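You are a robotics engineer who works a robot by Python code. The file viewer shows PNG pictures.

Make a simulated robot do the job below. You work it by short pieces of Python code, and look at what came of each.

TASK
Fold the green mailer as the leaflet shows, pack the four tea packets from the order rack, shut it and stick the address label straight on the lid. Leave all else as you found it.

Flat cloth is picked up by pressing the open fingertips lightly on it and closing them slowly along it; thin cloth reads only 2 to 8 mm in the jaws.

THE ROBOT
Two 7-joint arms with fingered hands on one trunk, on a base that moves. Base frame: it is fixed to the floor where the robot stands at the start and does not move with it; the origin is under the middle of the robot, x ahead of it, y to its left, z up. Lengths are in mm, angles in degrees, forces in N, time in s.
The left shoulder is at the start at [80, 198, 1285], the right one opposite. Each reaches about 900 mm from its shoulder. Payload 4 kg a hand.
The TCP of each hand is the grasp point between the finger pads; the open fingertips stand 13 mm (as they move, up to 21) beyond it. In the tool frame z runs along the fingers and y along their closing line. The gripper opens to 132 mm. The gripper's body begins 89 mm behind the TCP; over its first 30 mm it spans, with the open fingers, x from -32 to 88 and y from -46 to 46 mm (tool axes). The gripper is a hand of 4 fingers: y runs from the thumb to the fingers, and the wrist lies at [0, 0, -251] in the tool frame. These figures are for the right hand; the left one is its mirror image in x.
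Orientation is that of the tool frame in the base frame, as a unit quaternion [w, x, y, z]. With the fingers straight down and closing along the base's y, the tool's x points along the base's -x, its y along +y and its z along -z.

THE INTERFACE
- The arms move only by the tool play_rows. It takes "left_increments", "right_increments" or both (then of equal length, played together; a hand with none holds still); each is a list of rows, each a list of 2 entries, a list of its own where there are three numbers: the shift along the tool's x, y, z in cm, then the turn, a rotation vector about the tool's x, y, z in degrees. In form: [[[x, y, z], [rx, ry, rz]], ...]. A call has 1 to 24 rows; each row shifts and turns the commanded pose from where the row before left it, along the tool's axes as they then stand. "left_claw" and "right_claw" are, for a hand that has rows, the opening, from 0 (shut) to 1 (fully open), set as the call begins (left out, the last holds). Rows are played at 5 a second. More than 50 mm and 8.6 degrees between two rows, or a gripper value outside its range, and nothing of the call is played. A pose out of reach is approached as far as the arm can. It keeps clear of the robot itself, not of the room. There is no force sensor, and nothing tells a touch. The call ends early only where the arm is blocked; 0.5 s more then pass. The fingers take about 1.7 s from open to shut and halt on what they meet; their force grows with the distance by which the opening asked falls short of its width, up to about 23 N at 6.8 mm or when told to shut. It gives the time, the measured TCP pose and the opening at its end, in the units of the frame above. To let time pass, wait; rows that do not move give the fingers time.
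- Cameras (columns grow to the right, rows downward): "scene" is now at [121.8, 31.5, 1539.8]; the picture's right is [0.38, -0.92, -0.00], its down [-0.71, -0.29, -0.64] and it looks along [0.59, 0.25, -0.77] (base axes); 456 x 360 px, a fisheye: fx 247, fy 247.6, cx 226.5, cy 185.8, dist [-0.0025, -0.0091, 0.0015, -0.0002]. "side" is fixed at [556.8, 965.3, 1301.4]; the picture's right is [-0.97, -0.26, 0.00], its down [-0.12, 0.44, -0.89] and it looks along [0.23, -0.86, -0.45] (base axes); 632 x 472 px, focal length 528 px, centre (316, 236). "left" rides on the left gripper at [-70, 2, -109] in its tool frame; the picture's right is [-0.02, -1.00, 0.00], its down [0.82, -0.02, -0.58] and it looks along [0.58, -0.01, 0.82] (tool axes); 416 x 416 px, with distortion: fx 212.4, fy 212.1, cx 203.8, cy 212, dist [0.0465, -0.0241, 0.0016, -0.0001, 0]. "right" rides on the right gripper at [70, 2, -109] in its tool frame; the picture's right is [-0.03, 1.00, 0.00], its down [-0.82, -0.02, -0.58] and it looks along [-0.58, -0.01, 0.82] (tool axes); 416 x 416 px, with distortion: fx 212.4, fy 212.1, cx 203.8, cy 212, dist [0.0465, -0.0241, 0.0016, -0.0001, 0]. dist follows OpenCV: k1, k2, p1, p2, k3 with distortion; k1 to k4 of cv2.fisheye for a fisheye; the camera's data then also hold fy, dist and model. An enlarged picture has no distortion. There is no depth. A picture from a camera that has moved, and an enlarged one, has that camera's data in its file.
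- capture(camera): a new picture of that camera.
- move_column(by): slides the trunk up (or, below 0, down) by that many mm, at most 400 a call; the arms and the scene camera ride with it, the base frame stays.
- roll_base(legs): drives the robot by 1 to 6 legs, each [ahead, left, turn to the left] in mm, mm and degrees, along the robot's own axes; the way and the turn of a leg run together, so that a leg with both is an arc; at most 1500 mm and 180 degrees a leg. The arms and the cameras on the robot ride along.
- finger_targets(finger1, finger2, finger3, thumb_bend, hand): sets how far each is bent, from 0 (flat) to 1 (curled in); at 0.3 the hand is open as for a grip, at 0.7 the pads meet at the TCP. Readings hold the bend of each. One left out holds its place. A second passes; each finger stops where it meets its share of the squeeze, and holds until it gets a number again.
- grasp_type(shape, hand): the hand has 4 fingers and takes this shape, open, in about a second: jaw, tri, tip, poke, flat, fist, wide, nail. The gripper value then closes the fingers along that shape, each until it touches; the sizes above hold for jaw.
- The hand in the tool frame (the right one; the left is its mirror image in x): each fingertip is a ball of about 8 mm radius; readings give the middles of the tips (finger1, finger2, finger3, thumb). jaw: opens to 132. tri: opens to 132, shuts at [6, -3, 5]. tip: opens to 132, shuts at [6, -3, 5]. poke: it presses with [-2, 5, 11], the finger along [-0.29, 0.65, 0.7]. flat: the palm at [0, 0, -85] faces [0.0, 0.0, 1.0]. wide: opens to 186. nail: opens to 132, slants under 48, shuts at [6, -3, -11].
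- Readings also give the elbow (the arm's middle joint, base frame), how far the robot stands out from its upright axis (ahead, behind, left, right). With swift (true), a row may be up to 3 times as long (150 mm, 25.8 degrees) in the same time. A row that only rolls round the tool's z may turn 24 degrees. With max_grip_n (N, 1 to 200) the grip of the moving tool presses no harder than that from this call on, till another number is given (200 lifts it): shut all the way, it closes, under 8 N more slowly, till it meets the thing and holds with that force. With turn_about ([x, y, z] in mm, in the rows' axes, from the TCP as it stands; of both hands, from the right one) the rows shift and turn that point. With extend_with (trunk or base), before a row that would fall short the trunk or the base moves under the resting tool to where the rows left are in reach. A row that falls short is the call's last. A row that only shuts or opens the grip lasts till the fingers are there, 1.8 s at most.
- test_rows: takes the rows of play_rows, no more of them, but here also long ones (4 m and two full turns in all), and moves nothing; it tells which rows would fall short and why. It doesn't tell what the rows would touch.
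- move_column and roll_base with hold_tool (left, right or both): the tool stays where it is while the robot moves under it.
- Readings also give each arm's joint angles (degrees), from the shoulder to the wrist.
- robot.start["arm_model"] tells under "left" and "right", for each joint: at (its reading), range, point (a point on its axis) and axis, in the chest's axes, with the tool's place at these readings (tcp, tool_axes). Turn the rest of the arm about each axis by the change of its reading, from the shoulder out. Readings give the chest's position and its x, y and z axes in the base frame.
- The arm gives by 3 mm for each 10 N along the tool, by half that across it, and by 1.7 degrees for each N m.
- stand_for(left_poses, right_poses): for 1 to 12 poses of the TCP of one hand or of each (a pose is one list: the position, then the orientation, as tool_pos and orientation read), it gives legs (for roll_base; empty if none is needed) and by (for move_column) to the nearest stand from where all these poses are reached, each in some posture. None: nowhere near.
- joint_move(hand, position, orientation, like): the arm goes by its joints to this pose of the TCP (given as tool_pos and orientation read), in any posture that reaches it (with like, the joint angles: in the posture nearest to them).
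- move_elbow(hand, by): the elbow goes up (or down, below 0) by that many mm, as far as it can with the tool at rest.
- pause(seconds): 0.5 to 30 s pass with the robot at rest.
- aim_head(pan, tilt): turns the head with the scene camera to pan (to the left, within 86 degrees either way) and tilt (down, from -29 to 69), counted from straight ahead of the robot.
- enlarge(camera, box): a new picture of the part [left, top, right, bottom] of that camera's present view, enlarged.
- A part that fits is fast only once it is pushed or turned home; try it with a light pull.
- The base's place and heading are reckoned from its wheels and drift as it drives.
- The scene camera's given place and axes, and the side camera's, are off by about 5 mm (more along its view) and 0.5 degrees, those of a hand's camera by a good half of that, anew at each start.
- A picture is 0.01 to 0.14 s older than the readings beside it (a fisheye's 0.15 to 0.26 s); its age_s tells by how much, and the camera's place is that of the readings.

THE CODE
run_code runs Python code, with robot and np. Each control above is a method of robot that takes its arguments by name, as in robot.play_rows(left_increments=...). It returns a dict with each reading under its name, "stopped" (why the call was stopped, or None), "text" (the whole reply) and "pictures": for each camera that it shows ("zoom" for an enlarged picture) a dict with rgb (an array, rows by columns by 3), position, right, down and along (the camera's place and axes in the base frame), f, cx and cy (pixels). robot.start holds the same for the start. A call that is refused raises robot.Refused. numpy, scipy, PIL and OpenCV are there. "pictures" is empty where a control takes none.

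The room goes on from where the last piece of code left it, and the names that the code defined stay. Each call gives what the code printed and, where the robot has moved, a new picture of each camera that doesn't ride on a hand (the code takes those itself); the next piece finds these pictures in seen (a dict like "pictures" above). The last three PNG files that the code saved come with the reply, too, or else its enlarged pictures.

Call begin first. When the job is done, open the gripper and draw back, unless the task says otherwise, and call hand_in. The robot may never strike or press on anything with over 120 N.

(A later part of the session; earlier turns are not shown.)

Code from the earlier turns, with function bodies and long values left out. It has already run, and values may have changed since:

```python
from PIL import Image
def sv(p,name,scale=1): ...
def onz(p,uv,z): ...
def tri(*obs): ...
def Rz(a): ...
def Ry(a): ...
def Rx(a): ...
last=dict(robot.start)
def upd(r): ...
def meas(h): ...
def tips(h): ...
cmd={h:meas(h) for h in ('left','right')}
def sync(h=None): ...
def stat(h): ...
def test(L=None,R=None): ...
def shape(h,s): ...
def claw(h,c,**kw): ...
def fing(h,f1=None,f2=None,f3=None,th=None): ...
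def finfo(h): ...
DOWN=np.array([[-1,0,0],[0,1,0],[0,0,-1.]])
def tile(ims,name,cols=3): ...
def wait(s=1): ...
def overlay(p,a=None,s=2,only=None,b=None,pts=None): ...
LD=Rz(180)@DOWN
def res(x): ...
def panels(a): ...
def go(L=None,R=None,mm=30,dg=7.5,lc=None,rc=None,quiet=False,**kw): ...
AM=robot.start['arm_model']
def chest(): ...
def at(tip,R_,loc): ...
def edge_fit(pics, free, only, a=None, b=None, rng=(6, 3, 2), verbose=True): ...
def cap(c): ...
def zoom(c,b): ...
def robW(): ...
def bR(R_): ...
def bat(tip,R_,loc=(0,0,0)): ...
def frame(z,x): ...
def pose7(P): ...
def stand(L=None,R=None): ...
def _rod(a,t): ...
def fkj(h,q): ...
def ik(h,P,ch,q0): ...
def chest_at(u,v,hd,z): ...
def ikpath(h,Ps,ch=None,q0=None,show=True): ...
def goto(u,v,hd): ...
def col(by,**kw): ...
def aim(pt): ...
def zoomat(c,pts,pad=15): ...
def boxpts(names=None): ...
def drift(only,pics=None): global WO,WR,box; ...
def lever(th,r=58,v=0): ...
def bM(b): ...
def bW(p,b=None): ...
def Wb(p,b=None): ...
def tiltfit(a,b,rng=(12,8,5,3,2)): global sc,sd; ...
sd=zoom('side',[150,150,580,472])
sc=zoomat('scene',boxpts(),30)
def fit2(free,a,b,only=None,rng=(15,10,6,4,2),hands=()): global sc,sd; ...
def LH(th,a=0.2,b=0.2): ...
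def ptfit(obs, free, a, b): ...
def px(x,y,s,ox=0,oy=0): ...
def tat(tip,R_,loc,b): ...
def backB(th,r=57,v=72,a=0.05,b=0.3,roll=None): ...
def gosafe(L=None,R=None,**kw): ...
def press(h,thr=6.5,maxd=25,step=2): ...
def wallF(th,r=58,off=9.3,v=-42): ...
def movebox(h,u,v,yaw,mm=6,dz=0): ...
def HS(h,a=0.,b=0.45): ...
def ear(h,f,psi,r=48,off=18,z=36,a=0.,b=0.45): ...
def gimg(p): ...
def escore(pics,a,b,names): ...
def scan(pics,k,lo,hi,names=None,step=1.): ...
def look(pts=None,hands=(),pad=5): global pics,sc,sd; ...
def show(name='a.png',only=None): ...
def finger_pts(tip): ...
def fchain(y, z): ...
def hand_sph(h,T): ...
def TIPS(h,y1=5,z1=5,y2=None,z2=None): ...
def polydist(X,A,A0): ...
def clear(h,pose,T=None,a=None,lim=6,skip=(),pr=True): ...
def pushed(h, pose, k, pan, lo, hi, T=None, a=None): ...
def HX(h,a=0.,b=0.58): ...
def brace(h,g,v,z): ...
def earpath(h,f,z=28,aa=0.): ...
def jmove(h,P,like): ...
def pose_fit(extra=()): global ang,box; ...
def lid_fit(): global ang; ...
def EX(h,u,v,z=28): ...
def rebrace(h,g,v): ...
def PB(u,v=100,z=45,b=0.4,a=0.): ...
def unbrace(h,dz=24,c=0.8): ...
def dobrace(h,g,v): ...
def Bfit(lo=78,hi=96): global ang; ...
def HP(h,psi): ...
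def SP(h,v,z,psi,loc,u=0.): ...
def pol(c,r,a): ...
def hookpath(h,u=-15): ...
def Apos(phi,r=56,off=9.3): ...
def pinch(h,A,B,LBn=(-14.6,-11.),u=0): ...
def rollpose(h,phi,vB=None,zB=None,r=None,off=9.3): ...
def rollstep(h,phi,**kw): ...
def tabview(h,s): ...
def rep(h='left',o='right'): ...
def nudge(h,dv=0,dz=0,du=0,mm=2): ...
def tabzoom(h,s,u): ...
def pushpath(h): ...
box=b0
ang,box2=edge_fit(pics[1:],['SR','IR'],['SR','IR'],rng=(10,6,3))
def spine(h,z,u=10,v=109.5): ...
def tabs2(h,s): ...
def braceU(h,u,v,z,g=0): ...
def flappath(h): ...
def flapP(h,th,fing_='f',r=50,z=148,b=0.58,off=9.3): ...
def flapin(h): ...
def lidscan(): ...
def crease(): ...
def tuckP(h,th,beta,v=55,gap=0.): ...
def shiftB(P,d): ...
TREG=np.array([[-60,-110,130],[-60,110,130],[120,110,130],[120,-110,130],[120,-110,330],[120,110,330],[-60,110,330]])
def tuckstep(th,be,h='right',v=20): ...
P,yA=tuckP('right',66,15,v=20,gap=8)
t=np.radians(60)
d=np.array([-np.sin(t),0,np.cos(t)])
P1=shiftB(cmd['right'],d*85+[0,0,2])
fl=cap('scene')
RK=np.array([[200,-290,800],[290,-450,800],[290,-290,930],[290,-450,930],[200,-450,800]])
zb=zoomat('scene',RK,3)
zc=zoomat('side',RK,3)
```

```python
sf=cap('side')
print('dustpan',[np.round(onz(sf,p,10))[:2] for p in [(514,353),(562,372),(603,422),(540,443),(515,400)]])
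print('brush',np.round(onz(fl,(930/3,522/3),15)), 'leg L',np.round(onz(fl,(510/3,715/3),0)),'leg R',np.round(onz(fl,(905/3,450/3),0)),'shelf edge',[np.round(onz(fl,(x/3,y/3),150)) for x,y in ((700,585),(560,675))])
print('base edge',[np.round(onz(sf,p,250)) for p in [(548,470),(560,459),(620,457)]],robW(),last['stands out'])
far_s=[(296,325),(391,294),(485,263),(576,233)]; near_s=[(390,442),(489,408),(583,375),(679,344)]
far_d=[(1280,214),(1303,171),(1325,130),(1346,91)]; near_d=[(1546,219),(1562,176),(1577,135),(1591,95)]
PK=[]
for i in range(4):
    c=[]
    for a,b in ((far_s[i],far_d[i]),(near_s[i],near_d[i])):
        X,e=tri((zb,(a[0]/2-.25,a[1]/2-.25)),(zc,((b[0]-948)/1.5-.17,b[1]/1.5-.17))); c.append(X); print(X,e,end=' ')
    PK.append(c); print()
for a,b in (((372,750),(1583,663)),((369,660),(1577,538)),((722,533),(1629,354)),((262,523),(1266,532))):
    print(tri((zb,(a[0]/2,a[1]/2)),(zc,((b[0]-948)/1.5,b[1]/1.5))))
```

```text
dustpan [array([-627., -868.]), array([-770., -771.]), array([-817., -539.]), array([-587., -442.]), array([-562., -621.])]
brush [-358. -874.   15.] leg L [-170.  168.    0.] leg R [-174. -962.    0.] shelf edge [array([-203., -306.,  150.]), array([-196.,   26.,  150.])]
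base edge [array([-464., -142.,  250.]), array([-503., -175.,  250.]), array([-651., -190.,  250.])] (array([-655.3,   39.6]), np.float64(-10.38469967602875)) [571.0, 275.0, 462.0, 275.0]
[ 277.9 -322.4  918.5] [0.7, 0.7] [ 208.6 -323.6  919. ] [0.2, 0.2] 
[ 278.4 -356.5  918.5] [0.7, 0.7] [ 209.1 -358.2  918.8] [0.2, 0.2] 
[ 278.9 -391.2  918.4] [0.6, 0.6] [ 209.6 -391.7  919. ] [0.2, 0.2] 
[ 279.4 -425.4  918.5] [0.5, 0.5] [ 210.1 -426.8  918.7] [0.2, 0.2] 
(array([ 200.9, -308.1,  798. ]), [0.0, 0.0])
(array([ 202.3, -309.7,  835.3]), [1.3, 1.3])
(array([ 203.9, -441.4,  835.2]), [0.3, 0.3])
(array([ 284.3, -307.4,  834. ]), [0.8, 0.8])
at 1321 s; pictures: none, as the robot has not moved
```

```python
aim(bW([40,-30,60]))
gosafe(L=[SP('left',150,115,80,(0,5),u=-45),SP('left',111.5,105,90,(0,5),u=-42)],mm=20); sync('left')
go(L=[SP('left',111.5,40,90,(0,5),u=-42)],mm=10); claw('left',0,max_grip_n=15); wait(1.2); finfo('left')
tgt=(15,-60,0); d=Rz(tgt[2]-box['yaw']); test(L=[(d@(cmd['left'][0]-[box['u'],box['v'],0])+[tgt[0],tgt[1],0],d@cmd['left'][1])])
print(cmd['right'][0])
gosafe(R=[(np.array([-200,-290,1010.]),cmd['right'][1])],mm=20)
movebox('left',*tgt,mm=8)
claw('left',0.33); wait(1); sync('left'); go(L=[SP('left',111.5,105,90,(0,5),u=-42)],mm=12,max_grip_n=200)
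gosafe(L=[(np.array([-170,200,960.]),HP('left',80)),(np.array([-300,400,960.]),Rz(20)@HP('left',80))],mm=25); sync()
aim(bW([20,0,90])); look(); a_,b_=edge_fit([sc],['u','v','yaw','lid'],['F','SL','SR','dL','dR','tuck','lid'],rng=(6,4,2)); show()
```

```text
left p [-124.5   99.1  911.6] err [ 0.2 -0.8 -0.9] rot [-0.   0.4  0.2] open 43.0 t 1324.5
left p [-125.1  101.4  846.6] err [-0.3  1.5 -0.9] rot [ 0.4 -0.2 -0.2] open 43.0 t 1326.3
left jaw 2.6 [0.68, 0.68, 0.7, 0.7] [[-18.4, 12.7, 5.2], [17.7, 10.8, 4.7], [17.9, -8.0, 5.7], [-18.9, -7.5, 5.1]]
every row is in reach
left fingertips at the last pose, as now bent (base frame): [[615.0, 270.0, 842.0], [650.0, 279.0, 842.0], [646.0, 298.0, 842.0], [610.0, 290.0, 842.0]]
[-168.8 -199.6 1006.3]
right p [-200.1 -289.3 1013. ] err [-0.1  0.7  3. ] rot [0. 0. 0.] open 25.7 t 1331.4
left p [-28.2  51.8 847. ] err [-1.2  0.3 -0.5] rot [ 0.3 -0.2 -0.6] open 2.7 t 1335.1
left p [-25.1  51.3 912. ] err [ 1.9 -0.2 -0.5] rot [ 0.1 -0.   0.4] open 43.4 t 1339.0
Traceback (most recent call last):
  File "code165", line 9, in <module>
    gosafe(L=[(np.array([-170,200,960.]),HP('left',80)),(np.array([-300,400,960.]),Rz(20)@HP('left',80))],mm=25); sync()
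    ~~~~~~^^^^^^^^^^^^^^^^^^^^^^^^^^^^^^^^^^^^^^^^^^^^^^^^^^^^^^^^^^^^^^^^^^^^^^^^^^^^^^^^^^^^^^^^^^^^^^^^^^^^^^
  File "code66", line 6, in gosafe
    if 'every row' not in r['text']: raise RuntimeError(r['text'])
                                     ^^^^^^^^^^^^^^^^^^^^^^^^^^^^^
RuntimeError: left hand would fall short: row 6, 7, 8 (row 6: the arm would meet the robot's body; short by 10.0 mm and 1.0 degrees; another posture of the arm reaches the last pose; with extend_with the robot looks for a place from which the rows are in reach)
left fingertips at the last pose, as now bent (base frame): [[287.0, 527.0, 959.0], [317.0, 547.0, 959.0], [285.0, 595.0, 949.0], [255.0, 576.0, 948.0]]
at 1339 s; pictures: scene, side
```

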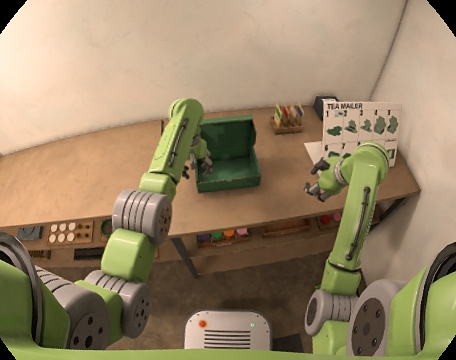

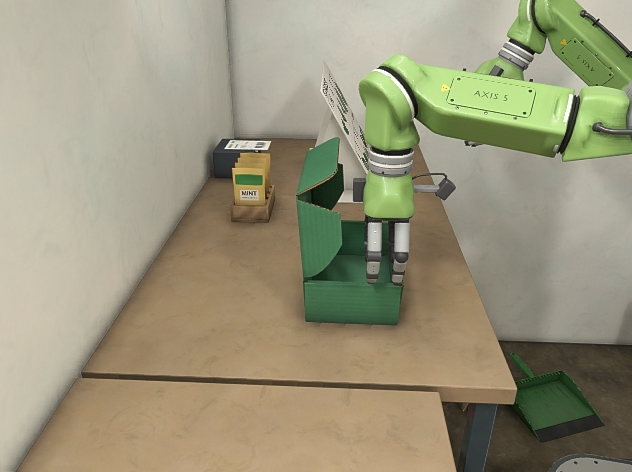

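```python
print(robW(), box, ang)
stat('left'); stat('right')
```

```text
(array([-655.3,   39.6]), np.float64(-10.38469967602875)) {'u': 15, 'v': -60, 'z': 802.5, 'yaw': 0, 'pitch': 0.0, 'roll': 0.0} {'F': 87.5, 'B': 86, 'lid': -1.8, 'dL': 88, 'eBL': 90, 'eBR': 90, 'dR': 88, 'eFL': 90, 'eFR': 90, 'SL': 89, 'IL': 180, 'SR': 89, 'IR': 180, 'tuck': 66}
left p [-25.1  51.3 912. ] err [ 1.9 -0.2 -0.5] rot [ 0.1 -0.   0.4] open 43.4 t 1339.0
right p [-200.2 -289.3 1013. ] err [-0.2  0.7  3. ] rot [0. 0. 0.] open 25.7 t 1339.0
at 1339 s; pictures: none, as the robot has not moved
```

```python
look()
a_,b_=edge_fit([sc],['u','v','yaw','lid'],['F','SL','SR','dL','dR','tuck','lid'],rng=(6,4,2))
a2,b2=edge_fit([sd],['u','v','yaw','lid'],['F','SL','SR','dL','dR','tuck','lid'],rng=(8,4,2))
s1=cap('scene'); s2=cap('side')
tile([overlay(s1,s=2),overlay(s2,s=1.5)],'a.png',2)
```

```text
{'u': 15.5, 'v': -61.3, 'yaw': -0.7, 'lid': -1.5} n [214] med 0.36
{'u': 19.4, 'v': -53.5, 'yaw': -0.3, 'lid': -0.5} n [185] med 0.28
at 1339 s; pictures: a.png
```

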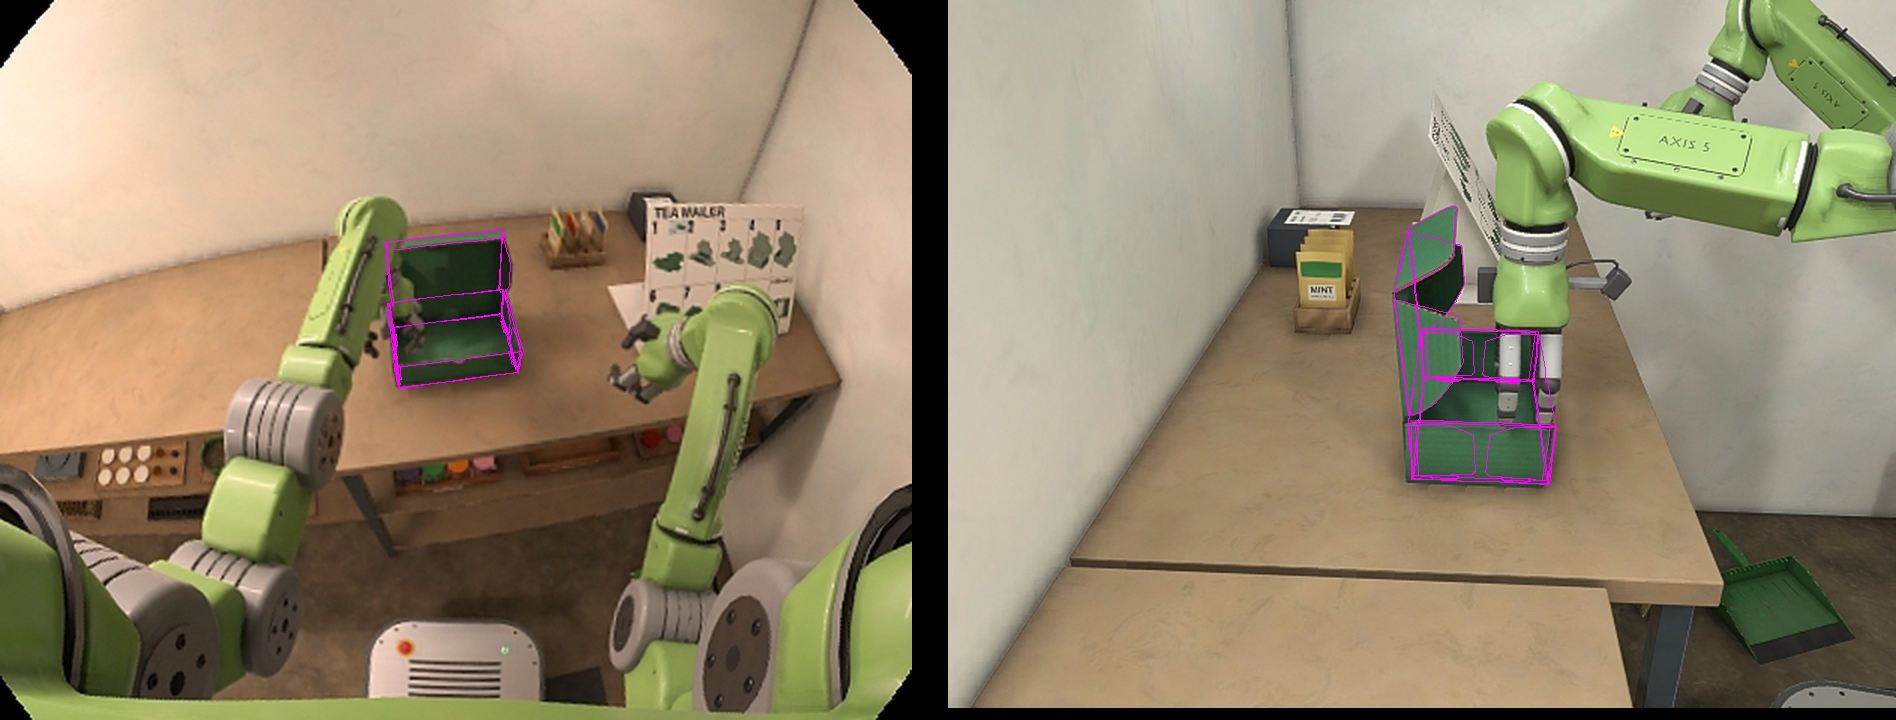

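```python
box.update(u=15.5,v=-61.3,yaw=-0.7)
go(L=[(np.array([-60,70,960.]),None)],mm=20)
col(60)
print(cmd['left'][0],cmd['right'][0], last['right_joint angles'], last['left_joint angles'])
r=test(L=[(np.array([-140,330,1050.]),LD)])
RP=Rx(-10)@Ry(-15)@DOWN
print(RP)
r=test(R=[(np.array([-170,-200,1080.]),Rz(-10)@Ry(-30)@DOWN)])
print({h:AM[h]['range'] for h in AM})
```

```text
left p [-59.   69.4 961.6] err [ 1.  -0.6  1.6] rot [-0.  -0.1  0.4] open 43.4 t 1340.2
chest [-640.4   38.1 1384.7]
[ -59.6   69.2 1019.2] [-199.8 -289.7 1073.4] [13.6, -32.3, 74.0, 86.5, 58.6, -128.9, -116.4] [-7.5, 5.9, 79.1, 19.0, 46.8, -129.9, -24.8]
every row is in reach
left fingertips at the last pose, as now bent (base frame): [[447.0, 500.0, 1044.0], [482.0, 509.0, 1045.0], [469.0, 565.0, 1044.0], [434.0, 558.0, 1044.0]]
[[-1.   0.   0.3]
 [-0.   1.  -0.2]
 [-0.3 -0.2 -1. ]]
every row is in reach
right fingertips at the last pose, as now bent (base frame): [[533.0, 29.0, 1066.0], [564.0, 31.0, 1084.0], [566.0, -11.0, 1084.0], [535.0, -13.0, 1066.0]]
{'left': [[-107.0, 107.0], [-66.0, 124.0], [-26.0, 95.0], [2.0, 147.0], [-164.0, 164.0], [-164.0, 164.0], [-172.0, 172.0]], 'right': [[-107.0, 107.0], [-66.0, 124.0], [-26.0, 95.0], [2.0, 147.0], [-164.0, 164.0], [-164.0, 164.0], [-172.0, 172.0]]}
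at 1342 s; pictures: scene, side
```

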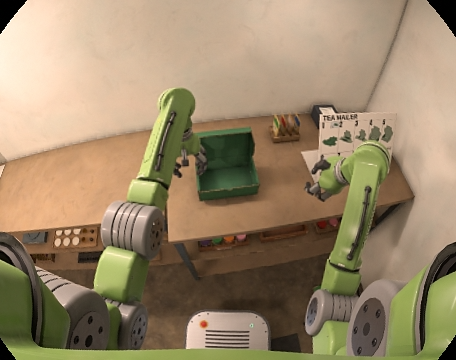

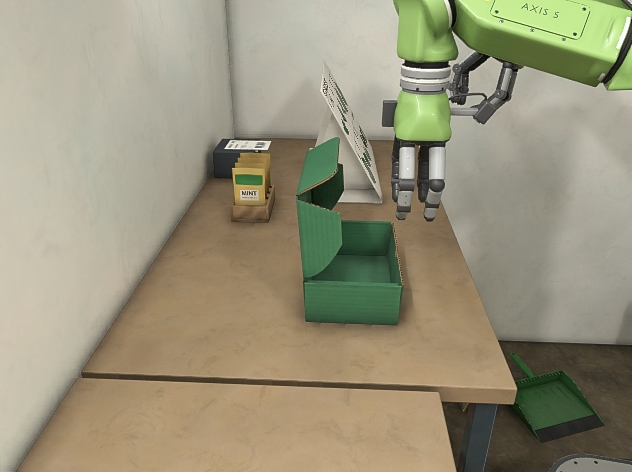

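```python
go(L=[(np.array([-140,330,1050.]),LD)],R=[(np.array([-170,-200,1100.]),Rz(-10)@Ry(-30)@DOWN)],mm=30)
print(last['right_joint angles'], last['left_joint angles'])
goto(-507,-100,0)
stat('left');stat('right'); print(chest())
aim([150,-300,850])
print({k:v for k,v in last.items() if 'stand' in k or 'out' in k})
```

```text
left p [-139.7  330.8 1050. ] err [0.3 0.8 0. ] rot [-0.2  0.   0.1] open 43.4 t 1345.0
right p [-169.7 -200.  1098.7] err [ 0.3 -0.  -1.3] rot [ 0.1  0.2 -0. ] open 25.7 t 1345.0
[-8.3, -39.4, 87.8, 79.9, 37.8, -121.4, -42.0] [26.5, -20.5, 95.3, 40.4, 64.5, -152.6, -42.0]
robot (array([-656.4,   39.4]), np.float64(0.11530032397124934))
robot (array([-510.7,  -94.6]), np.float64(0.11530032397124934))
left p [ -53.7  285.1 1050.9] err [0. 0. 0.] rot [0. 0. 0.] open 43.4 t 1350.0
right p [  10.6 -244.5 1099.7] err [0. 0. 0.] rot [0. 0. 0.] open 25.7 t 1350.0
(array([-495. ,  -93.9, 1376.5]), array([[ 1., -0.,  0.],
       [ 0.,  1.,  0.],
       [-0., -0.,  1.]]))
{'stands out': [554.0, 275.0, 447.0, 275.0], "right joints allow a turn about the tool's z of": [220.0, -160.0], "left joints allow a turn about the tool's z of": [140.0, -220.0], 'left hand out of reach, approached as far as the arm can': 'row 7 (row 7: joint 3, 6 at its end (1 is at the shoulder); short by 5.0 mm and 3.0 degrees)', 'right hand out of reach, approached as far as the arm can': 'row 1'}
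at 1351 s; pictures: scene, side
```

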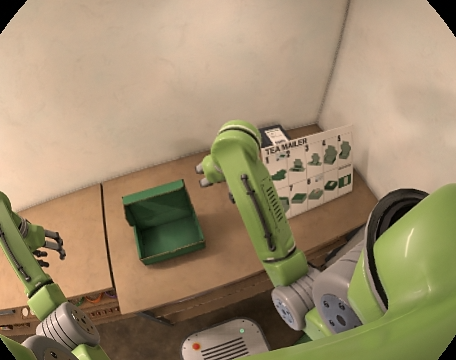

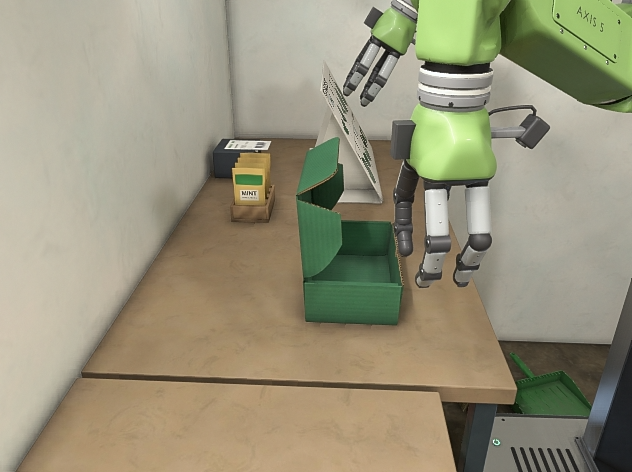

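```python
print(PK)
Ps=[at([237,v,z],RP,[0,0,5]) for v in (-323,-426) for z in (1030,908)]
for z in (1377,1330,1280):
    print(z); ikpath('right',Ps,chest_at(-510.7,-94.6,0,z))
r=test(R=[(np.array([200,-300,1050.]),RP),(np.array([215,-320,990.]),RP)])
```

```text
[[array([ 277.9, -322.4,  918.5]), array([ 208.6, -323.6,  919. ])], [array([ 278.4, -356.5,  918.5]), array([ 209.1, -358.2,  918.8])], [array([ 278.9, -391.2,  918.4]), array([ 209.6, -391.7,  919. ])], [array([ 279.4, -425.4,  918.5]), array([ 210.1, -426.8,  918.7])]]
1377
[  -1.   46.   34.   18.   21. -100.  -59.] e 0.1 J3 [-308. -290. 1261.] J4 [-137. -287. 1267.] J6 [ 170. -280. 1274.]
[ -1.  56.   7.  16.  10. -77. -65.] e 0.1 J3 [-290. -290. 1284.] J4 [-123. -286. 1243.] J6 [ 170. -280. 1152.]
[  9.  49.  31.  15.  21. -96. -71.] e 0.0 J3 [-303. -312. 1268.] J4 [-133. -337. 1277.] J6 [ 171. -383. 1274.]
[  9.  67.  -9.  17.  11. -70. -77.] e 0.5 J3 [-276. -316. 1314.] J4 [-115. -340. 1260.] J6 [ 170. -383. 1152.]
1330
[  -1.   47.   37.   18.   24. -107.  -57.] e 0.2 J3 [-305. -290. 1217.] J4 [-135. -287. 1240.] J6 [ 170. -280. 1274.]
[ -1.  48.  21.  19.  15. -88. -63.] e 0.1 J3 [-304. -290. 1219.] J4 [-134. -287. 1195.] J6 [ 171. -280. 1152.]
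[   9.   50.   33.   18.   25. -104.  -68.] e 0.2 J3 [-301. -312. 1224.] J4 [-132. -337. 1244.] J6 [ 170. -383. 1274.]
[  9.  52.  16.  18.  16. -84. -74.] e 0.2 J3 [-297. -313. 1228.] J4 [-129. -338. 1202.] J6 [ 170. -383. 1152.]
1280
[  -1.   51.   40.   16.   27. -113.  -55.] e 0.3 J3 [-298. -290. 1175.] J4 [-131. -287. 1215.] J6 [ 170. -280. 1274.]
[ -1.  46.  29.  20.  19. -97. -60.] e 0.0 J3 [-308. -290. 1164.] J4 [-137. -287. 1157.] J6 [ 171. -280. 1152.]
[   9.   54.   35.   17.   28. -110.  -65.] e 0.1 J3 [-294. -313. 1182.] J4 [-128. -338. 1219.] J6 [ 171. -383. 1274.]
[  9.  49.  25.  20.  21. -94. -71.] e 0.1 J3 [-303. -312. 1171.] J4 [-133. -337. 1161.] J6 [ 171. -383. 1152.]
every row is in reach
right fingertips at the last pose, as now bent (base frame): [[931.0, -8.0, 978.0], [965.0, 2.0, 987.0], [974.0, -39.0, 995.0], [940.0, -48.0, 986.0]]
at 1351 s; pictures: scene, side
```

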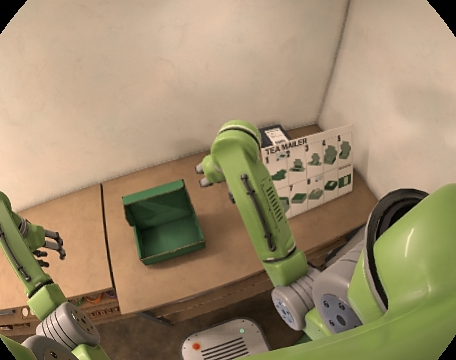

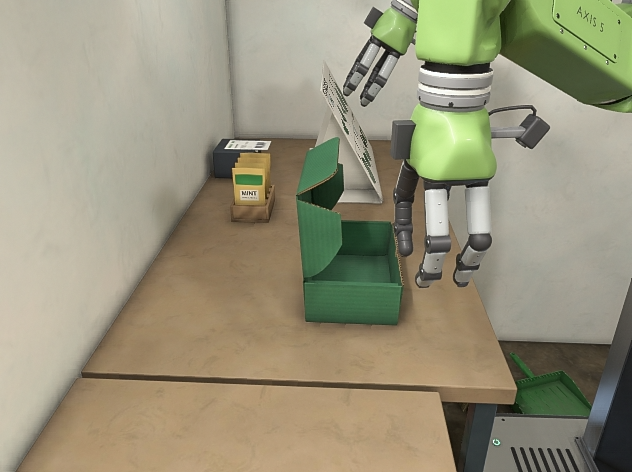

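```python
go(R=[(np.array([200,-300,1070.]),RP),(np.array([225,-323,975.]),RP)],mm=25,rc=0.14)
wait(1.5)
p1=cap('right'); 
PKa=np.array(PK).reshape(-1,3)
sd=zoomat('side',np.array([[180,-300,800],[400,-650,1050],[100,-420,1068]]),10)
tile([overlay(p1,s=2,pts=PKa,only=[]),overlay(sd,s=1,pts=PKa,only=[])],'a.png',2)
print(last['right_fingertips'],last['right_opening'])
```

```text
right p [ 228.1 -324.4  976.9] err [ 3.1 -1.4  1.9] rot [-0.2  0.3  0.2] open 17.5 t 1355.0
[[18.1, 16.3, 4.9], [-18.4, 17.0, 4.7], [-18.2, -17.2, 5.3], [18.3, -17.0, 5.5]] 17.5
at 1356 s; pictures: scene, side, a.png
```

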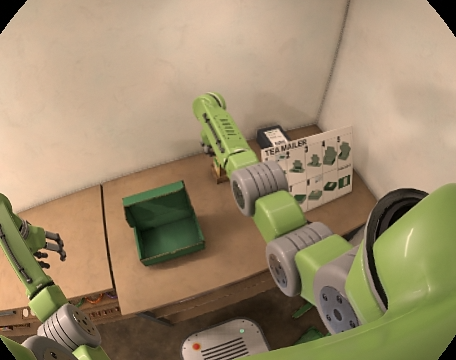

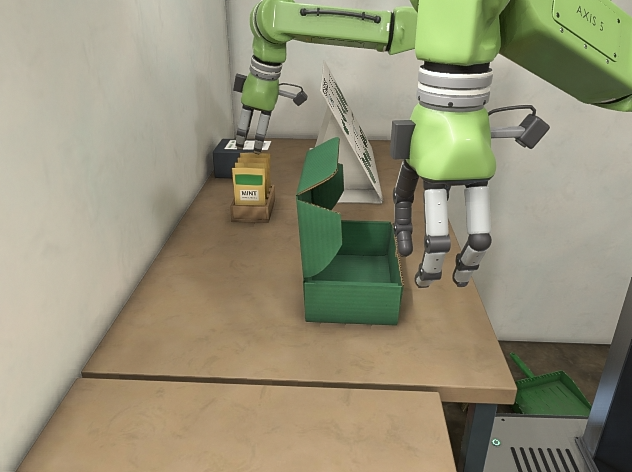

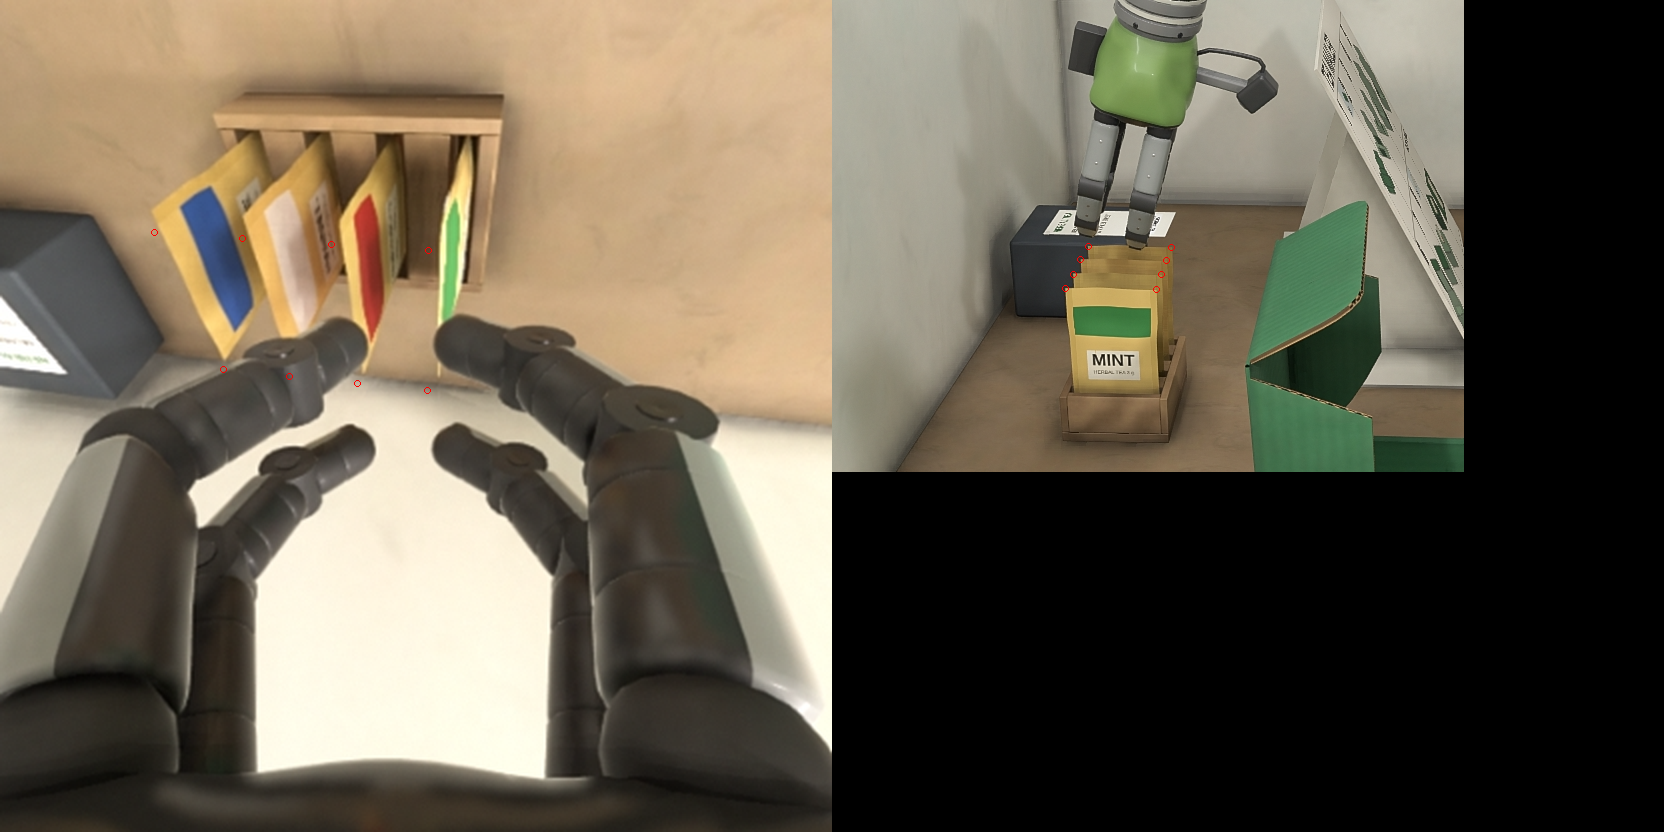

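```python
for n,uv in dict(bn=(152,210),bf=(222,360),pn=(243,214),rn=(341,219),rf=(367,372),gn=(439,226),gf=(439,376)).items():
    print(n,onz(p1,(np.array(uv)+0.5)/2-0.5,918.7))
z1=zoom('right',[60,30,270,210]); sv(z1,'a.png',1.5)
look(); a_,b_=edge_fit([sc],['u','v','yaw','lid'],['F','SL','SR','dL','dR','tuck','lid'],rng=(10,6,4,2))
```

```text
bn [ 201.8 -423.2  918.7]
bf [ 272.7 -423.7  918.7]
pn [ 200.8 -388.7  918.7]
rn [ 200.1 -353.5  918.7]
rf [ 270.1 -351.1  918.7]
gn [ 200.2 -320.3  918.7]
gf [ 267.7 -317.4  918.7]
{'u': 11.9, 'v': -55.0, 'yaw': -0.4, 'lid': -1.0} n [253] med 0.32
at 1356 s; pictures: a.png
```

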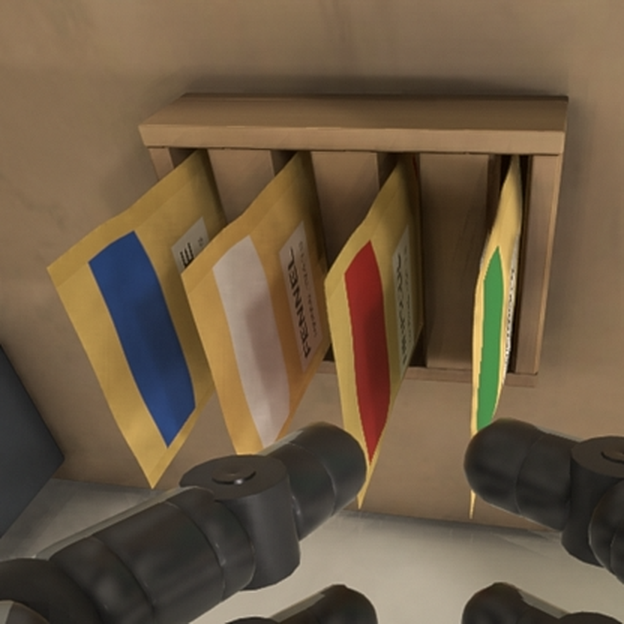

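```python
box.update(u=11.9,v=-55.0,yaw=-0.4)
PV=[-319,-352.5,-388,-423.3]; PU=235.5
def goc(h,P,mm=10,n=1,**kw):
    k=h[0].upper(); go(**{k:[P]},mm=mm,quiet=True,**kw)
    for i in range(n):
        e=P[0]-meas(h)[0]
        if np.linalg.norm(e)>1.0: go(**{k:[(cmd[h][0]+e,None)]},mm=mm,quiet=True)
    print(h,'at',meas(h)[0],'resid',meas(h)[0]-P[0])
goc('right',at([PU,PV[0]+1,936],RP,[0,0,5]),rc=0.12)
wait(0.8)
p1=cap('right'); z1=zoom('right',[90,60,310,280])
print(tips('right'))
tile([z1,zoomat('side',np.array([[150,-300,800],[300,-450,1000]]),10)],'a.png',2)
```

```text
right at [ 235.1 -316.6  939.3] resid [ 0.9  0.5 -1.5]
[[ 219.  -303.2  926.7]
 [ 253.4 -300.4  936.3]
 [ 253.6 -332.7  941.7]
 [ 219.1 -333.9  932.9]]
at 1359 s; pictures: scene, side, a.png
```

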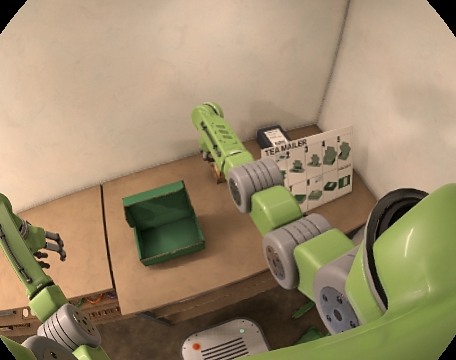

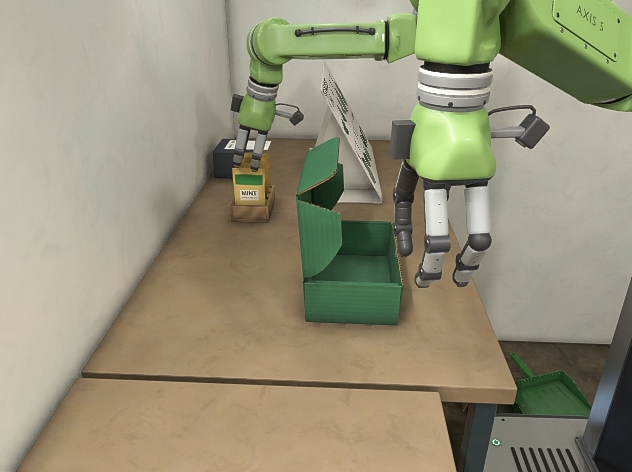

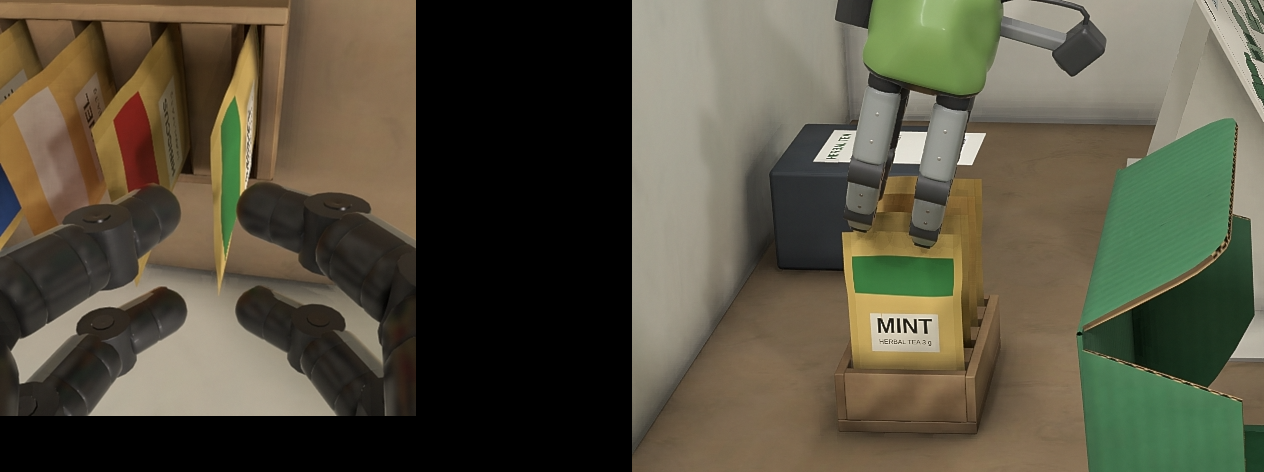

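```python
goc('right',at([PU,PV[0]+0.5,906],RP,[0,0,5]),mm=6)
z0=zoom('right',[90,60,310,280])
claw('right',0.0,max_grip_n=10); wait(1.5)
z1=zoom('right',[90,60,310,280])
print(tips('right'),last['right_opening'],last['right_fingertips'])
tile([z0,z1,zoomat('side',np.array([[150,-300,800],[300,-450,1000]]),10)],'a.png',3)
```

```text
right at [ 233.7 -317.   912.8] resid [-0.5  0.6  2. ]
[[ 218.3 -312.4  904.1]
 [ 253.  -310.6  910.9]
 [ 253.  -322.9  912.8]
 [ 219.  -324.6  903.7]] 0.1 [[17.9, 5.6, 2.7], [-17.5, 6.1, 4.7], [-17.4, -6.4, 5.0], [17.9, -6.4, 5.3]]
at 1363 s; pictures: scene, side, a.png
```

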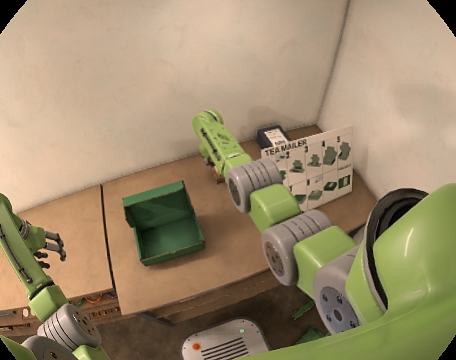

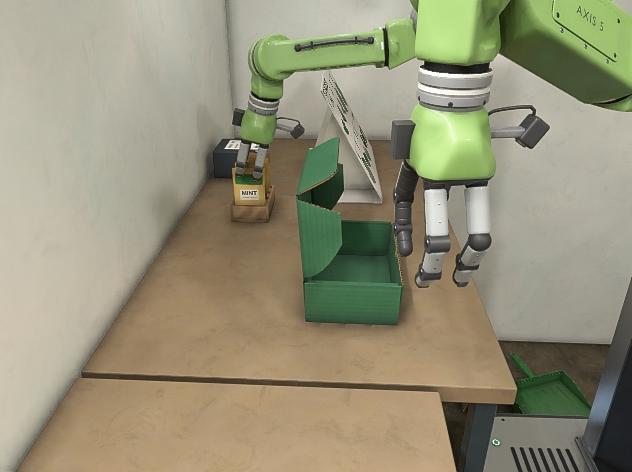

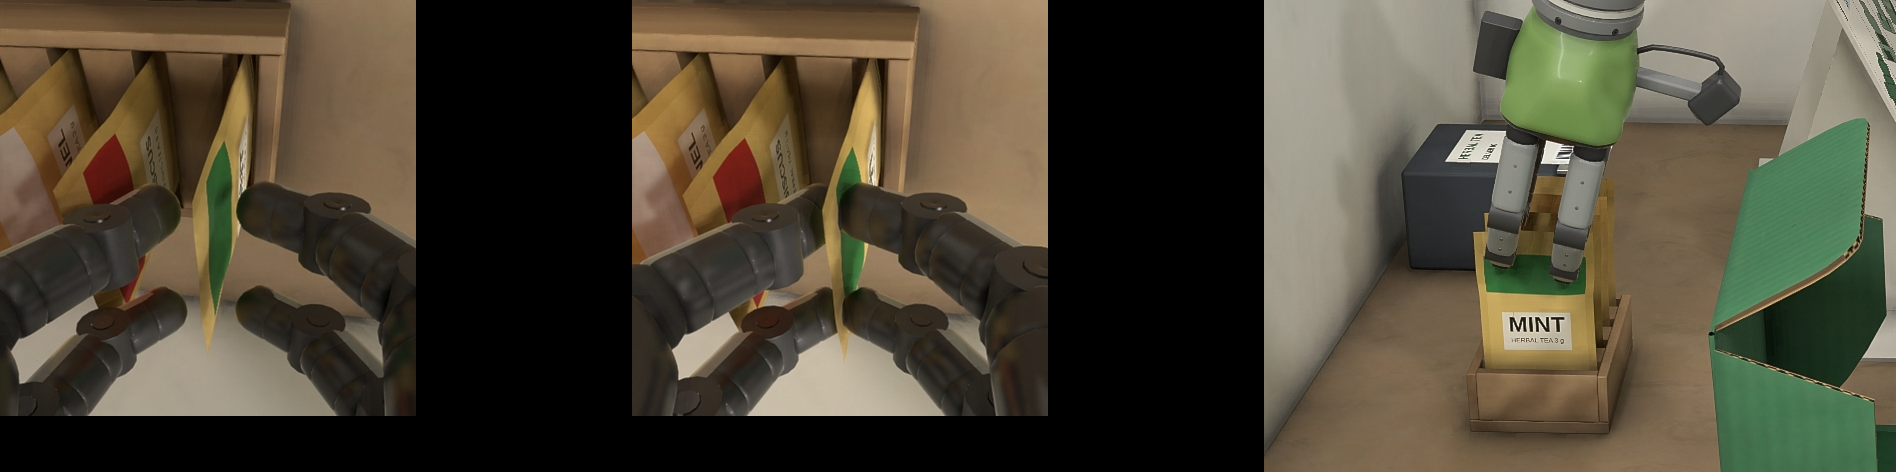

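```python
go(R=[(cmd['right'][0]+[0,2,50],None)],mm=5)
z1=cap('right')
tile([z1,zoomat('side',np.array([[150,-300,800],[300,-450,1000]]),10)],'a.png',3)
print(last['right_fingertips'])
for psi in (40,50,60):
  for tip in ([-12,-15,88],[-12,-25,80],[-12,-10,80]):
    P=bat(tip,HP('right',psi),[0,0,5]); print(psi,tip,end=' '); clear('right',P,TIPS('right',16),lim=20)
ikpath('right',[bat([-12,-15,z],HP('right',50),[0,0,5]) for z in (250,170,88)])
```

```text
right p [ 233.7 -316.2  962.1] err [ 3.3 -1.6  2.4] rot [-0.1  0.2  0.1] open 0.1 t 1366.1
[[17.9, 5.6, 2.7], [-17.5, 6.1, 4.7], [-17.4, -6.4, 5.0], [17.9, -6.4, 5.3]]
40 [-12, -15, 88]   dR -6.6 block [  31. -105.  161.] [ 0. -1. -0.]; IR 17.9 f3prox [   6. -109.   71.] [-0.  -0.8 -0.5]
40 [-12, -25, 80]   eFR 10.1 f4prox [ -33. -112.   67.] [-0.1 -0.8 -0.6]; eBR 16.2 f3prox [  13. -112.   57.] [ 0.2 -0.8 -0.5]; dR -4.0 block [  31. -105.  153.] [-0.  1.  0.]; SR 10.2 f3prox [   6. -115.   71.] [ 0.  -0.9 -0.5]; IR 5.2 f3prox [   6. -109.   71.] [-0.  -0.9 -0.5]
40 [-12, -10, 80]   dR -9.8 block [  31. -105.  160.] [-0.  1.  0.]; IR 17.5 f3prox [   6. -109.   71.] [ 0.  -0.8 -0.6]
50 [-12, -15, 88]   dR -5.4 block [  32. -105.  189.] [ 0.2 -0.5 -0.9]
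50 [-12, -25, 80]   eFR 16.3 f4prox [ -33. -112.   67.] [-0.1 -0.8 -0.6]; dR -10.3 block [  31. -105.  176.] [-0.  1.  0.]; SR 16.6 f3prox [   6. -115.   71.] [-0.  -0.9 -0.4]; IR 11.3 f3prox [   6. -109.   71.] [-0.  -0.8 -0.5]
50 [-12, -10, 80]   dR -3.0 block [  31. -105.  185.] [ 0. -1. -0.]
60 [-12, -15, 88]   tuck 17.3 wrist [ 36. -82. 241.] [0.9 0.3 0.2]; dR 3.6 body [  26. -105.  173.] [ 1.  -0.1 -0.1]
60 [-12, -25, 80]   dR 1.7 body [  24. -105.  153.] [ 1.   0.1 -0.1]
60 [-12, -10, 80]   tuck 17.4 wrist [ 37. -83. 241.] [0.9 0.3 0.1]; dR 3.8 body [  25. -105.  165.] [ 0.9 -0.3 -0.1]
[  -7.  -16.   91.   29.   80. -118.  -35.] e 0.1 J3 [-473. -298. 1218.] J4 [-303. -275. 1208.] J6 [  -1. -235. 1249.]
[  -7.  -15.   79.   31.   74. -108.  -46.] e 0.1 J3 [-471. -298. 1217.] J4 [-306. -276. 1176.] J6 [  -2. -235. 1169.]
[ -7. -10.  66.  30.  70. -97. -57.] e 0.2 J3 [-457. -296. 1214.] J4 [-300. -275. 1148.] J6 [  -2. -235. 1087.]
at 1366 s; pictures: scene, side, a.png
```

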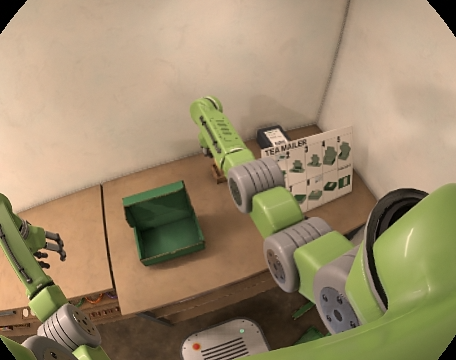

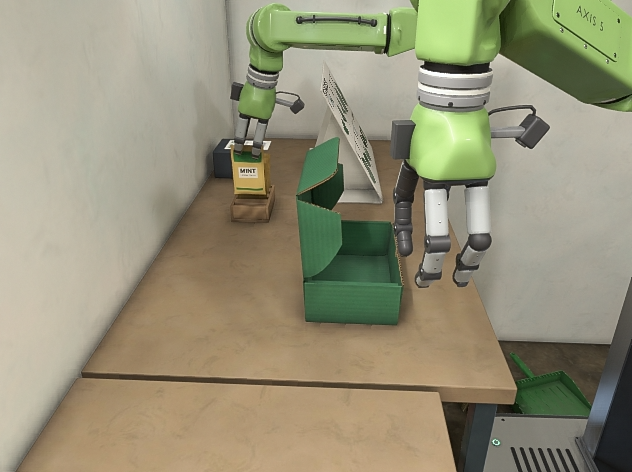

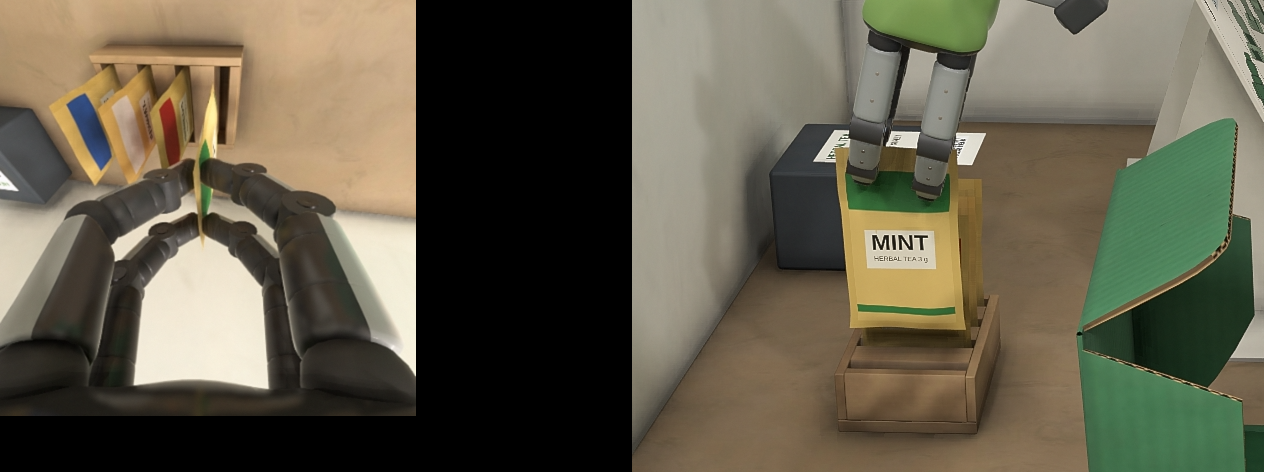

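```python
RD=Rx(52)@Ry(-15)@DOWN
for tip in ([5,-20,68],[0,-20,68],[0,-15,68],[5,-12,68],[0,-15,100],[-10,-15,130],[-30,-20,170],[-35,-100,190]):
    P=bat(tip,RD,[0,0,5]); print(tip,end=' '); clear('right',P,TIPS('right',18),lim=22)
W1=[at([232,-305,1000],RP,[0,0,5]),at([60,-285,1020],Ry(-15)@DOWN,[0,0,5]),at([-25,-250,1010],Rx(25)@Ry(-15)@DOWN,[0,0,5]),bat([-35,-40,185],RD,[0,0,5]),bat([-25,-15,150],RD,[0,0,5]),bat([0,-15,95],RD,[0,0,5])]
ikpath('right',W1); r=test(R=W1)
```

```text
[5, -20, 68]   eFR 6.7 f4prox [ -33. -112.   67.] [-0.1 -0.8 -0.5]; eBR 9.9 f3prox [  13. -112.   57.] [ 0.2 -0.8 -0.5]; dR 0.4 block [  23. -105.  142.] [ 0.5  0.9 -0.1]; SR 4.1 f3prox [   5. -115.   71.] [ 0.  -0.9 -0.5]; IR -0.8 f3prox [   5. -109.   71.] [ 0.  -0.7 -0.7]
[0, -20, 68]   eFR 6.5 f4prox [ -36. -112.   67.] [-0.  -0.9 -0.5]; eBR 11.0 f3prox [   9. -112.   56.] [ 0.2 -0.9 -0.5]; dR 3.6 block [  23. -105.  141.] [ 0.7  0.7 -0.1]; SR 4.1 f3prox [  -0. -115.   71.] [ 0.  -0.9 -0.5]; IR -0.8 f3prox [  -0. -109.   71.] [ 0.  -0.7 -0.7]
[0, -15, 68]   eFR 10.6 f4prox [ -38. -112.   67.] [-0.  -0.8 -0.6]; eBR 15.1 f3prox [   9. -112.   56.] [ 0.2 -0.8 -0.5]; dR 0.9 block [  23. -105.  141.] [ 0.9  0.4 -0.1]; SR 8.2 f3prox [  -1. -115.   71.] [ 0.  -0.8 -0.6]; IR 3.2 f3prox [  -0. -109.   71.] [ 0.  -0.9 -0.5]
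[5, -12, 68]   eFR 13.2 f4prox [ -33. -112.   67.] [-0.  -0.9 -0.5]; eBR 16.5 f3prox [  13. -112.   58.] [ 0.2 -0.8 -0.5]; dR -4.8 block [  23. -105.  142.] [ 1.   0.2 -0.1]; SR 10.7 f3prox [   4. -115.   71.] [ 0.  -0.9 -0.5]; IR 5.7 f3prox [   4. -109.   71.] [ 0.  -0.8 -0.6]
[0, -15, 100]   dR 3.9 block [  26. -105.  173.] [ 0.9  0.3 -0.1]; IR 21.4 f3prox [   6. -109.   71.] [ 0.  -0.8 -0.6]
[-10, -15, 130]   dR 19.9 block [  27. -105.  188.] [ 0.8  0.1 -0.5]
[-30, -20, 170]   
[-35, -100, 190]   
[ -3.  43.  33.  19.  19. -97. -59.] e 0.0 J3 [-313. -286. 1257.] J4 [-141. -277. 1252.] J6 [ 166. -262. 1244.]
[  -1.  -15.   84.   43.   40. -119.  -49.] e 0.0 J3 [-472. -293. 1217.] J4 [-303. -290. 1188.] J6 [  -6. -285. 1268.]
[  11.  -42.   93.   57.   66. -117.  -52.] e 0.1 J3 [-538. -271. 1255.] J4 [-388. -299. 1176.] J6 [ -91. -355. 1234.]
[ -0. -40.  81.  55.  79. -93. -57.] e 0.0 J3 [-535. -293. 1250.] J4 [-398. -292. 1147.] J6 [ -91. -289. 1140.]
[ -4. -34.  75.  50.  75. -85. -61.] e 0.0 J3 [-522. -299. 1240.] J4 [-386. -289. 1136.] J6 [ -81. -264. 1105.]
[ -4. -22.  64.  42.  76. -79. -70.] e 0.0 J3 [-492. -297. 1224.] J4 [-354. -286. 1122.] J6 [ -56. -265. 1050.]
every row is in reach
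right fingertips at the last pose, as now bent (base frame): [[679.0, 179.0, 901.0], [715.0, 179.0, 907.0], [716.0, 173.0, 897.0], [681.0, 173.0, 891.0]]
at 1366 s; pictures: scene, side
```

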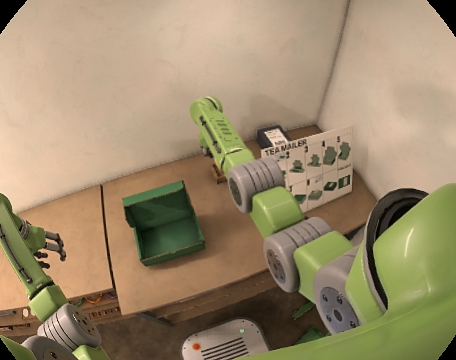

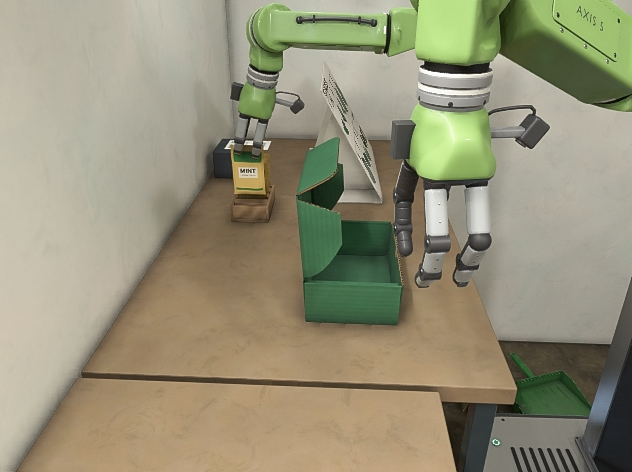

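```python
RD=Rz(-7)@Rx(50)@Ry(-15)@DOWN
for tip in ([-5,-12,66],[-8,-12,90],[-22,-15,140]):
    P=bat(tip,RD,[0,0,5]); print(tip,end=' '); clear('right',P,TIPS('right',18),lim=22)
W1=[at([232,-305,1000],RP,[0,0,5]),at([90,-280,1015],Ry(-15)@DOWN,[0,0,5]),at([0,-225,1000],Rx(15)@Ry(-20)@DOWN,[0,0,5]),bat([-42,-90,190],Rz(-4)@Rx(35)@Ry(-15)@DOWN,[0,0,5]),bat([-30,-25,160],RD,[0,0,5]),bat([-10,-14,100],RD,[0,0,5])]
def pkcorners(P,rel): return P[0]+rel@P[1].T
# packet corners in the tool frame (plane y=0)
ax=np.array([np.sin(np.radians(15)),0,np.cos(np.radians(15))]); aw=np.array([ax[2],0,-ax[0]])
PREL=np.array([[0,0,5]+ax*l+aw*w for l,w in ((-11,-35),(-11,35),(102,35),(102,-35))])
for P in W1: print(np.round(Wb(pkcorners(P,PREL))).tolist()); clear('right',P,TIPS('right',6),lim=22)
```

```text
[-5, -12, 66]   F 14.6 f4prox [-76. -85.  70.] [-0.9  0.  -0.4]; eFR 15.4 f3prox [ -20. -112.   62.] [-0.2 -0.8 -0.6]; dR 16.4 block [  22. -105.  141.] [ 1.  -0.  -0.1]; SR 12.3 f3prox [ -16. -115.   71.] [ 0.  -0.9 -0.5]; IR 7.2 f3prox [ -15. -109.   71.] [-0.  -0.9 -0.5]
[-8, -12, 90]   F 20.7 f4prox [-76. -71.  70.] [-0.9 -0.  -0.4]; dR 21.8 block [  25. -105.  164.] [ 1.  -0.  -0.1]; IR 19.5 f3prox [ -12. -109.   71.] [ 0.  -0.9 -0.5]
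[-22, -15, 140]   
[[257.0, -246.0, 208.0], [187.0, -247.0, 208.0], [187.0, -266.0, 97.0], [257.0, -266.0, 97.0]]
  
[[115.0, -224.0, 224.0], [45.0, -225.0, 224.0], [45.0, -225.0, 110.0], [115.0, -224.0, 110.0]]
  
[[23.0, -173.0, 211.0], [-47.0, -172.0, 205.0], [-37.0, -143.0, 96.0], [33.0, -144.0, 102.0]]
  
[[-8.0, -99.0, 199.0], [-77.0, -94.0, 199.0], [-73.0, -29.0, 106.0], [-3.0, -34.0, 106.0]]
  
[[4.0, -38.0, 167.0], [-66.0, -29.0, 167.0], [-55.0, 57.0, 94.0], [14.0, 48.0, 94.0]]
  
[[24.0, -27.0, 107.0], [-46.0, -18.0, 107.0], [-35.0, 68.0, 34.0], [34.0, 59.0, 34.0]]
at 1366 s; pictures: none, as the robot has not moved
```

```python
go(R=W1[:4],mm=22,dg=6,quiet=True); go(R=W1[4:],mm=14,dg=5)
wait(0.6)
def chk(name='a.png',rel=True):
    look(hands=['right']); pts=pkcorners(meas('right'),PREL) if rel else None
    tile([overlay(p,s=1.4 if i<2 else 1.5,only=['base','F','SR','SL'],pts=pts) for i,p in enumerate(pics)],name,2)
print(panels(ang).keys())
chk()
```

```text
right p [  2.4 -71.5 906.9] err [2.4 1.  1.3] rot [-0.2  0.2  0.2] open 0.1 t 1374.3
dict_keys(['base', 'slot1-38', 'slot138', 'slot-1-38', 'slot-138', 'F', 'B', 'lid', 'tuck', 'eFL', 'eBL', 'dL', 'SL', 'IL', 'eFR', 'eBR', 'dR', 'SR', 'IR'])
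at 1375 s; pictures: scene, side, a.png
```

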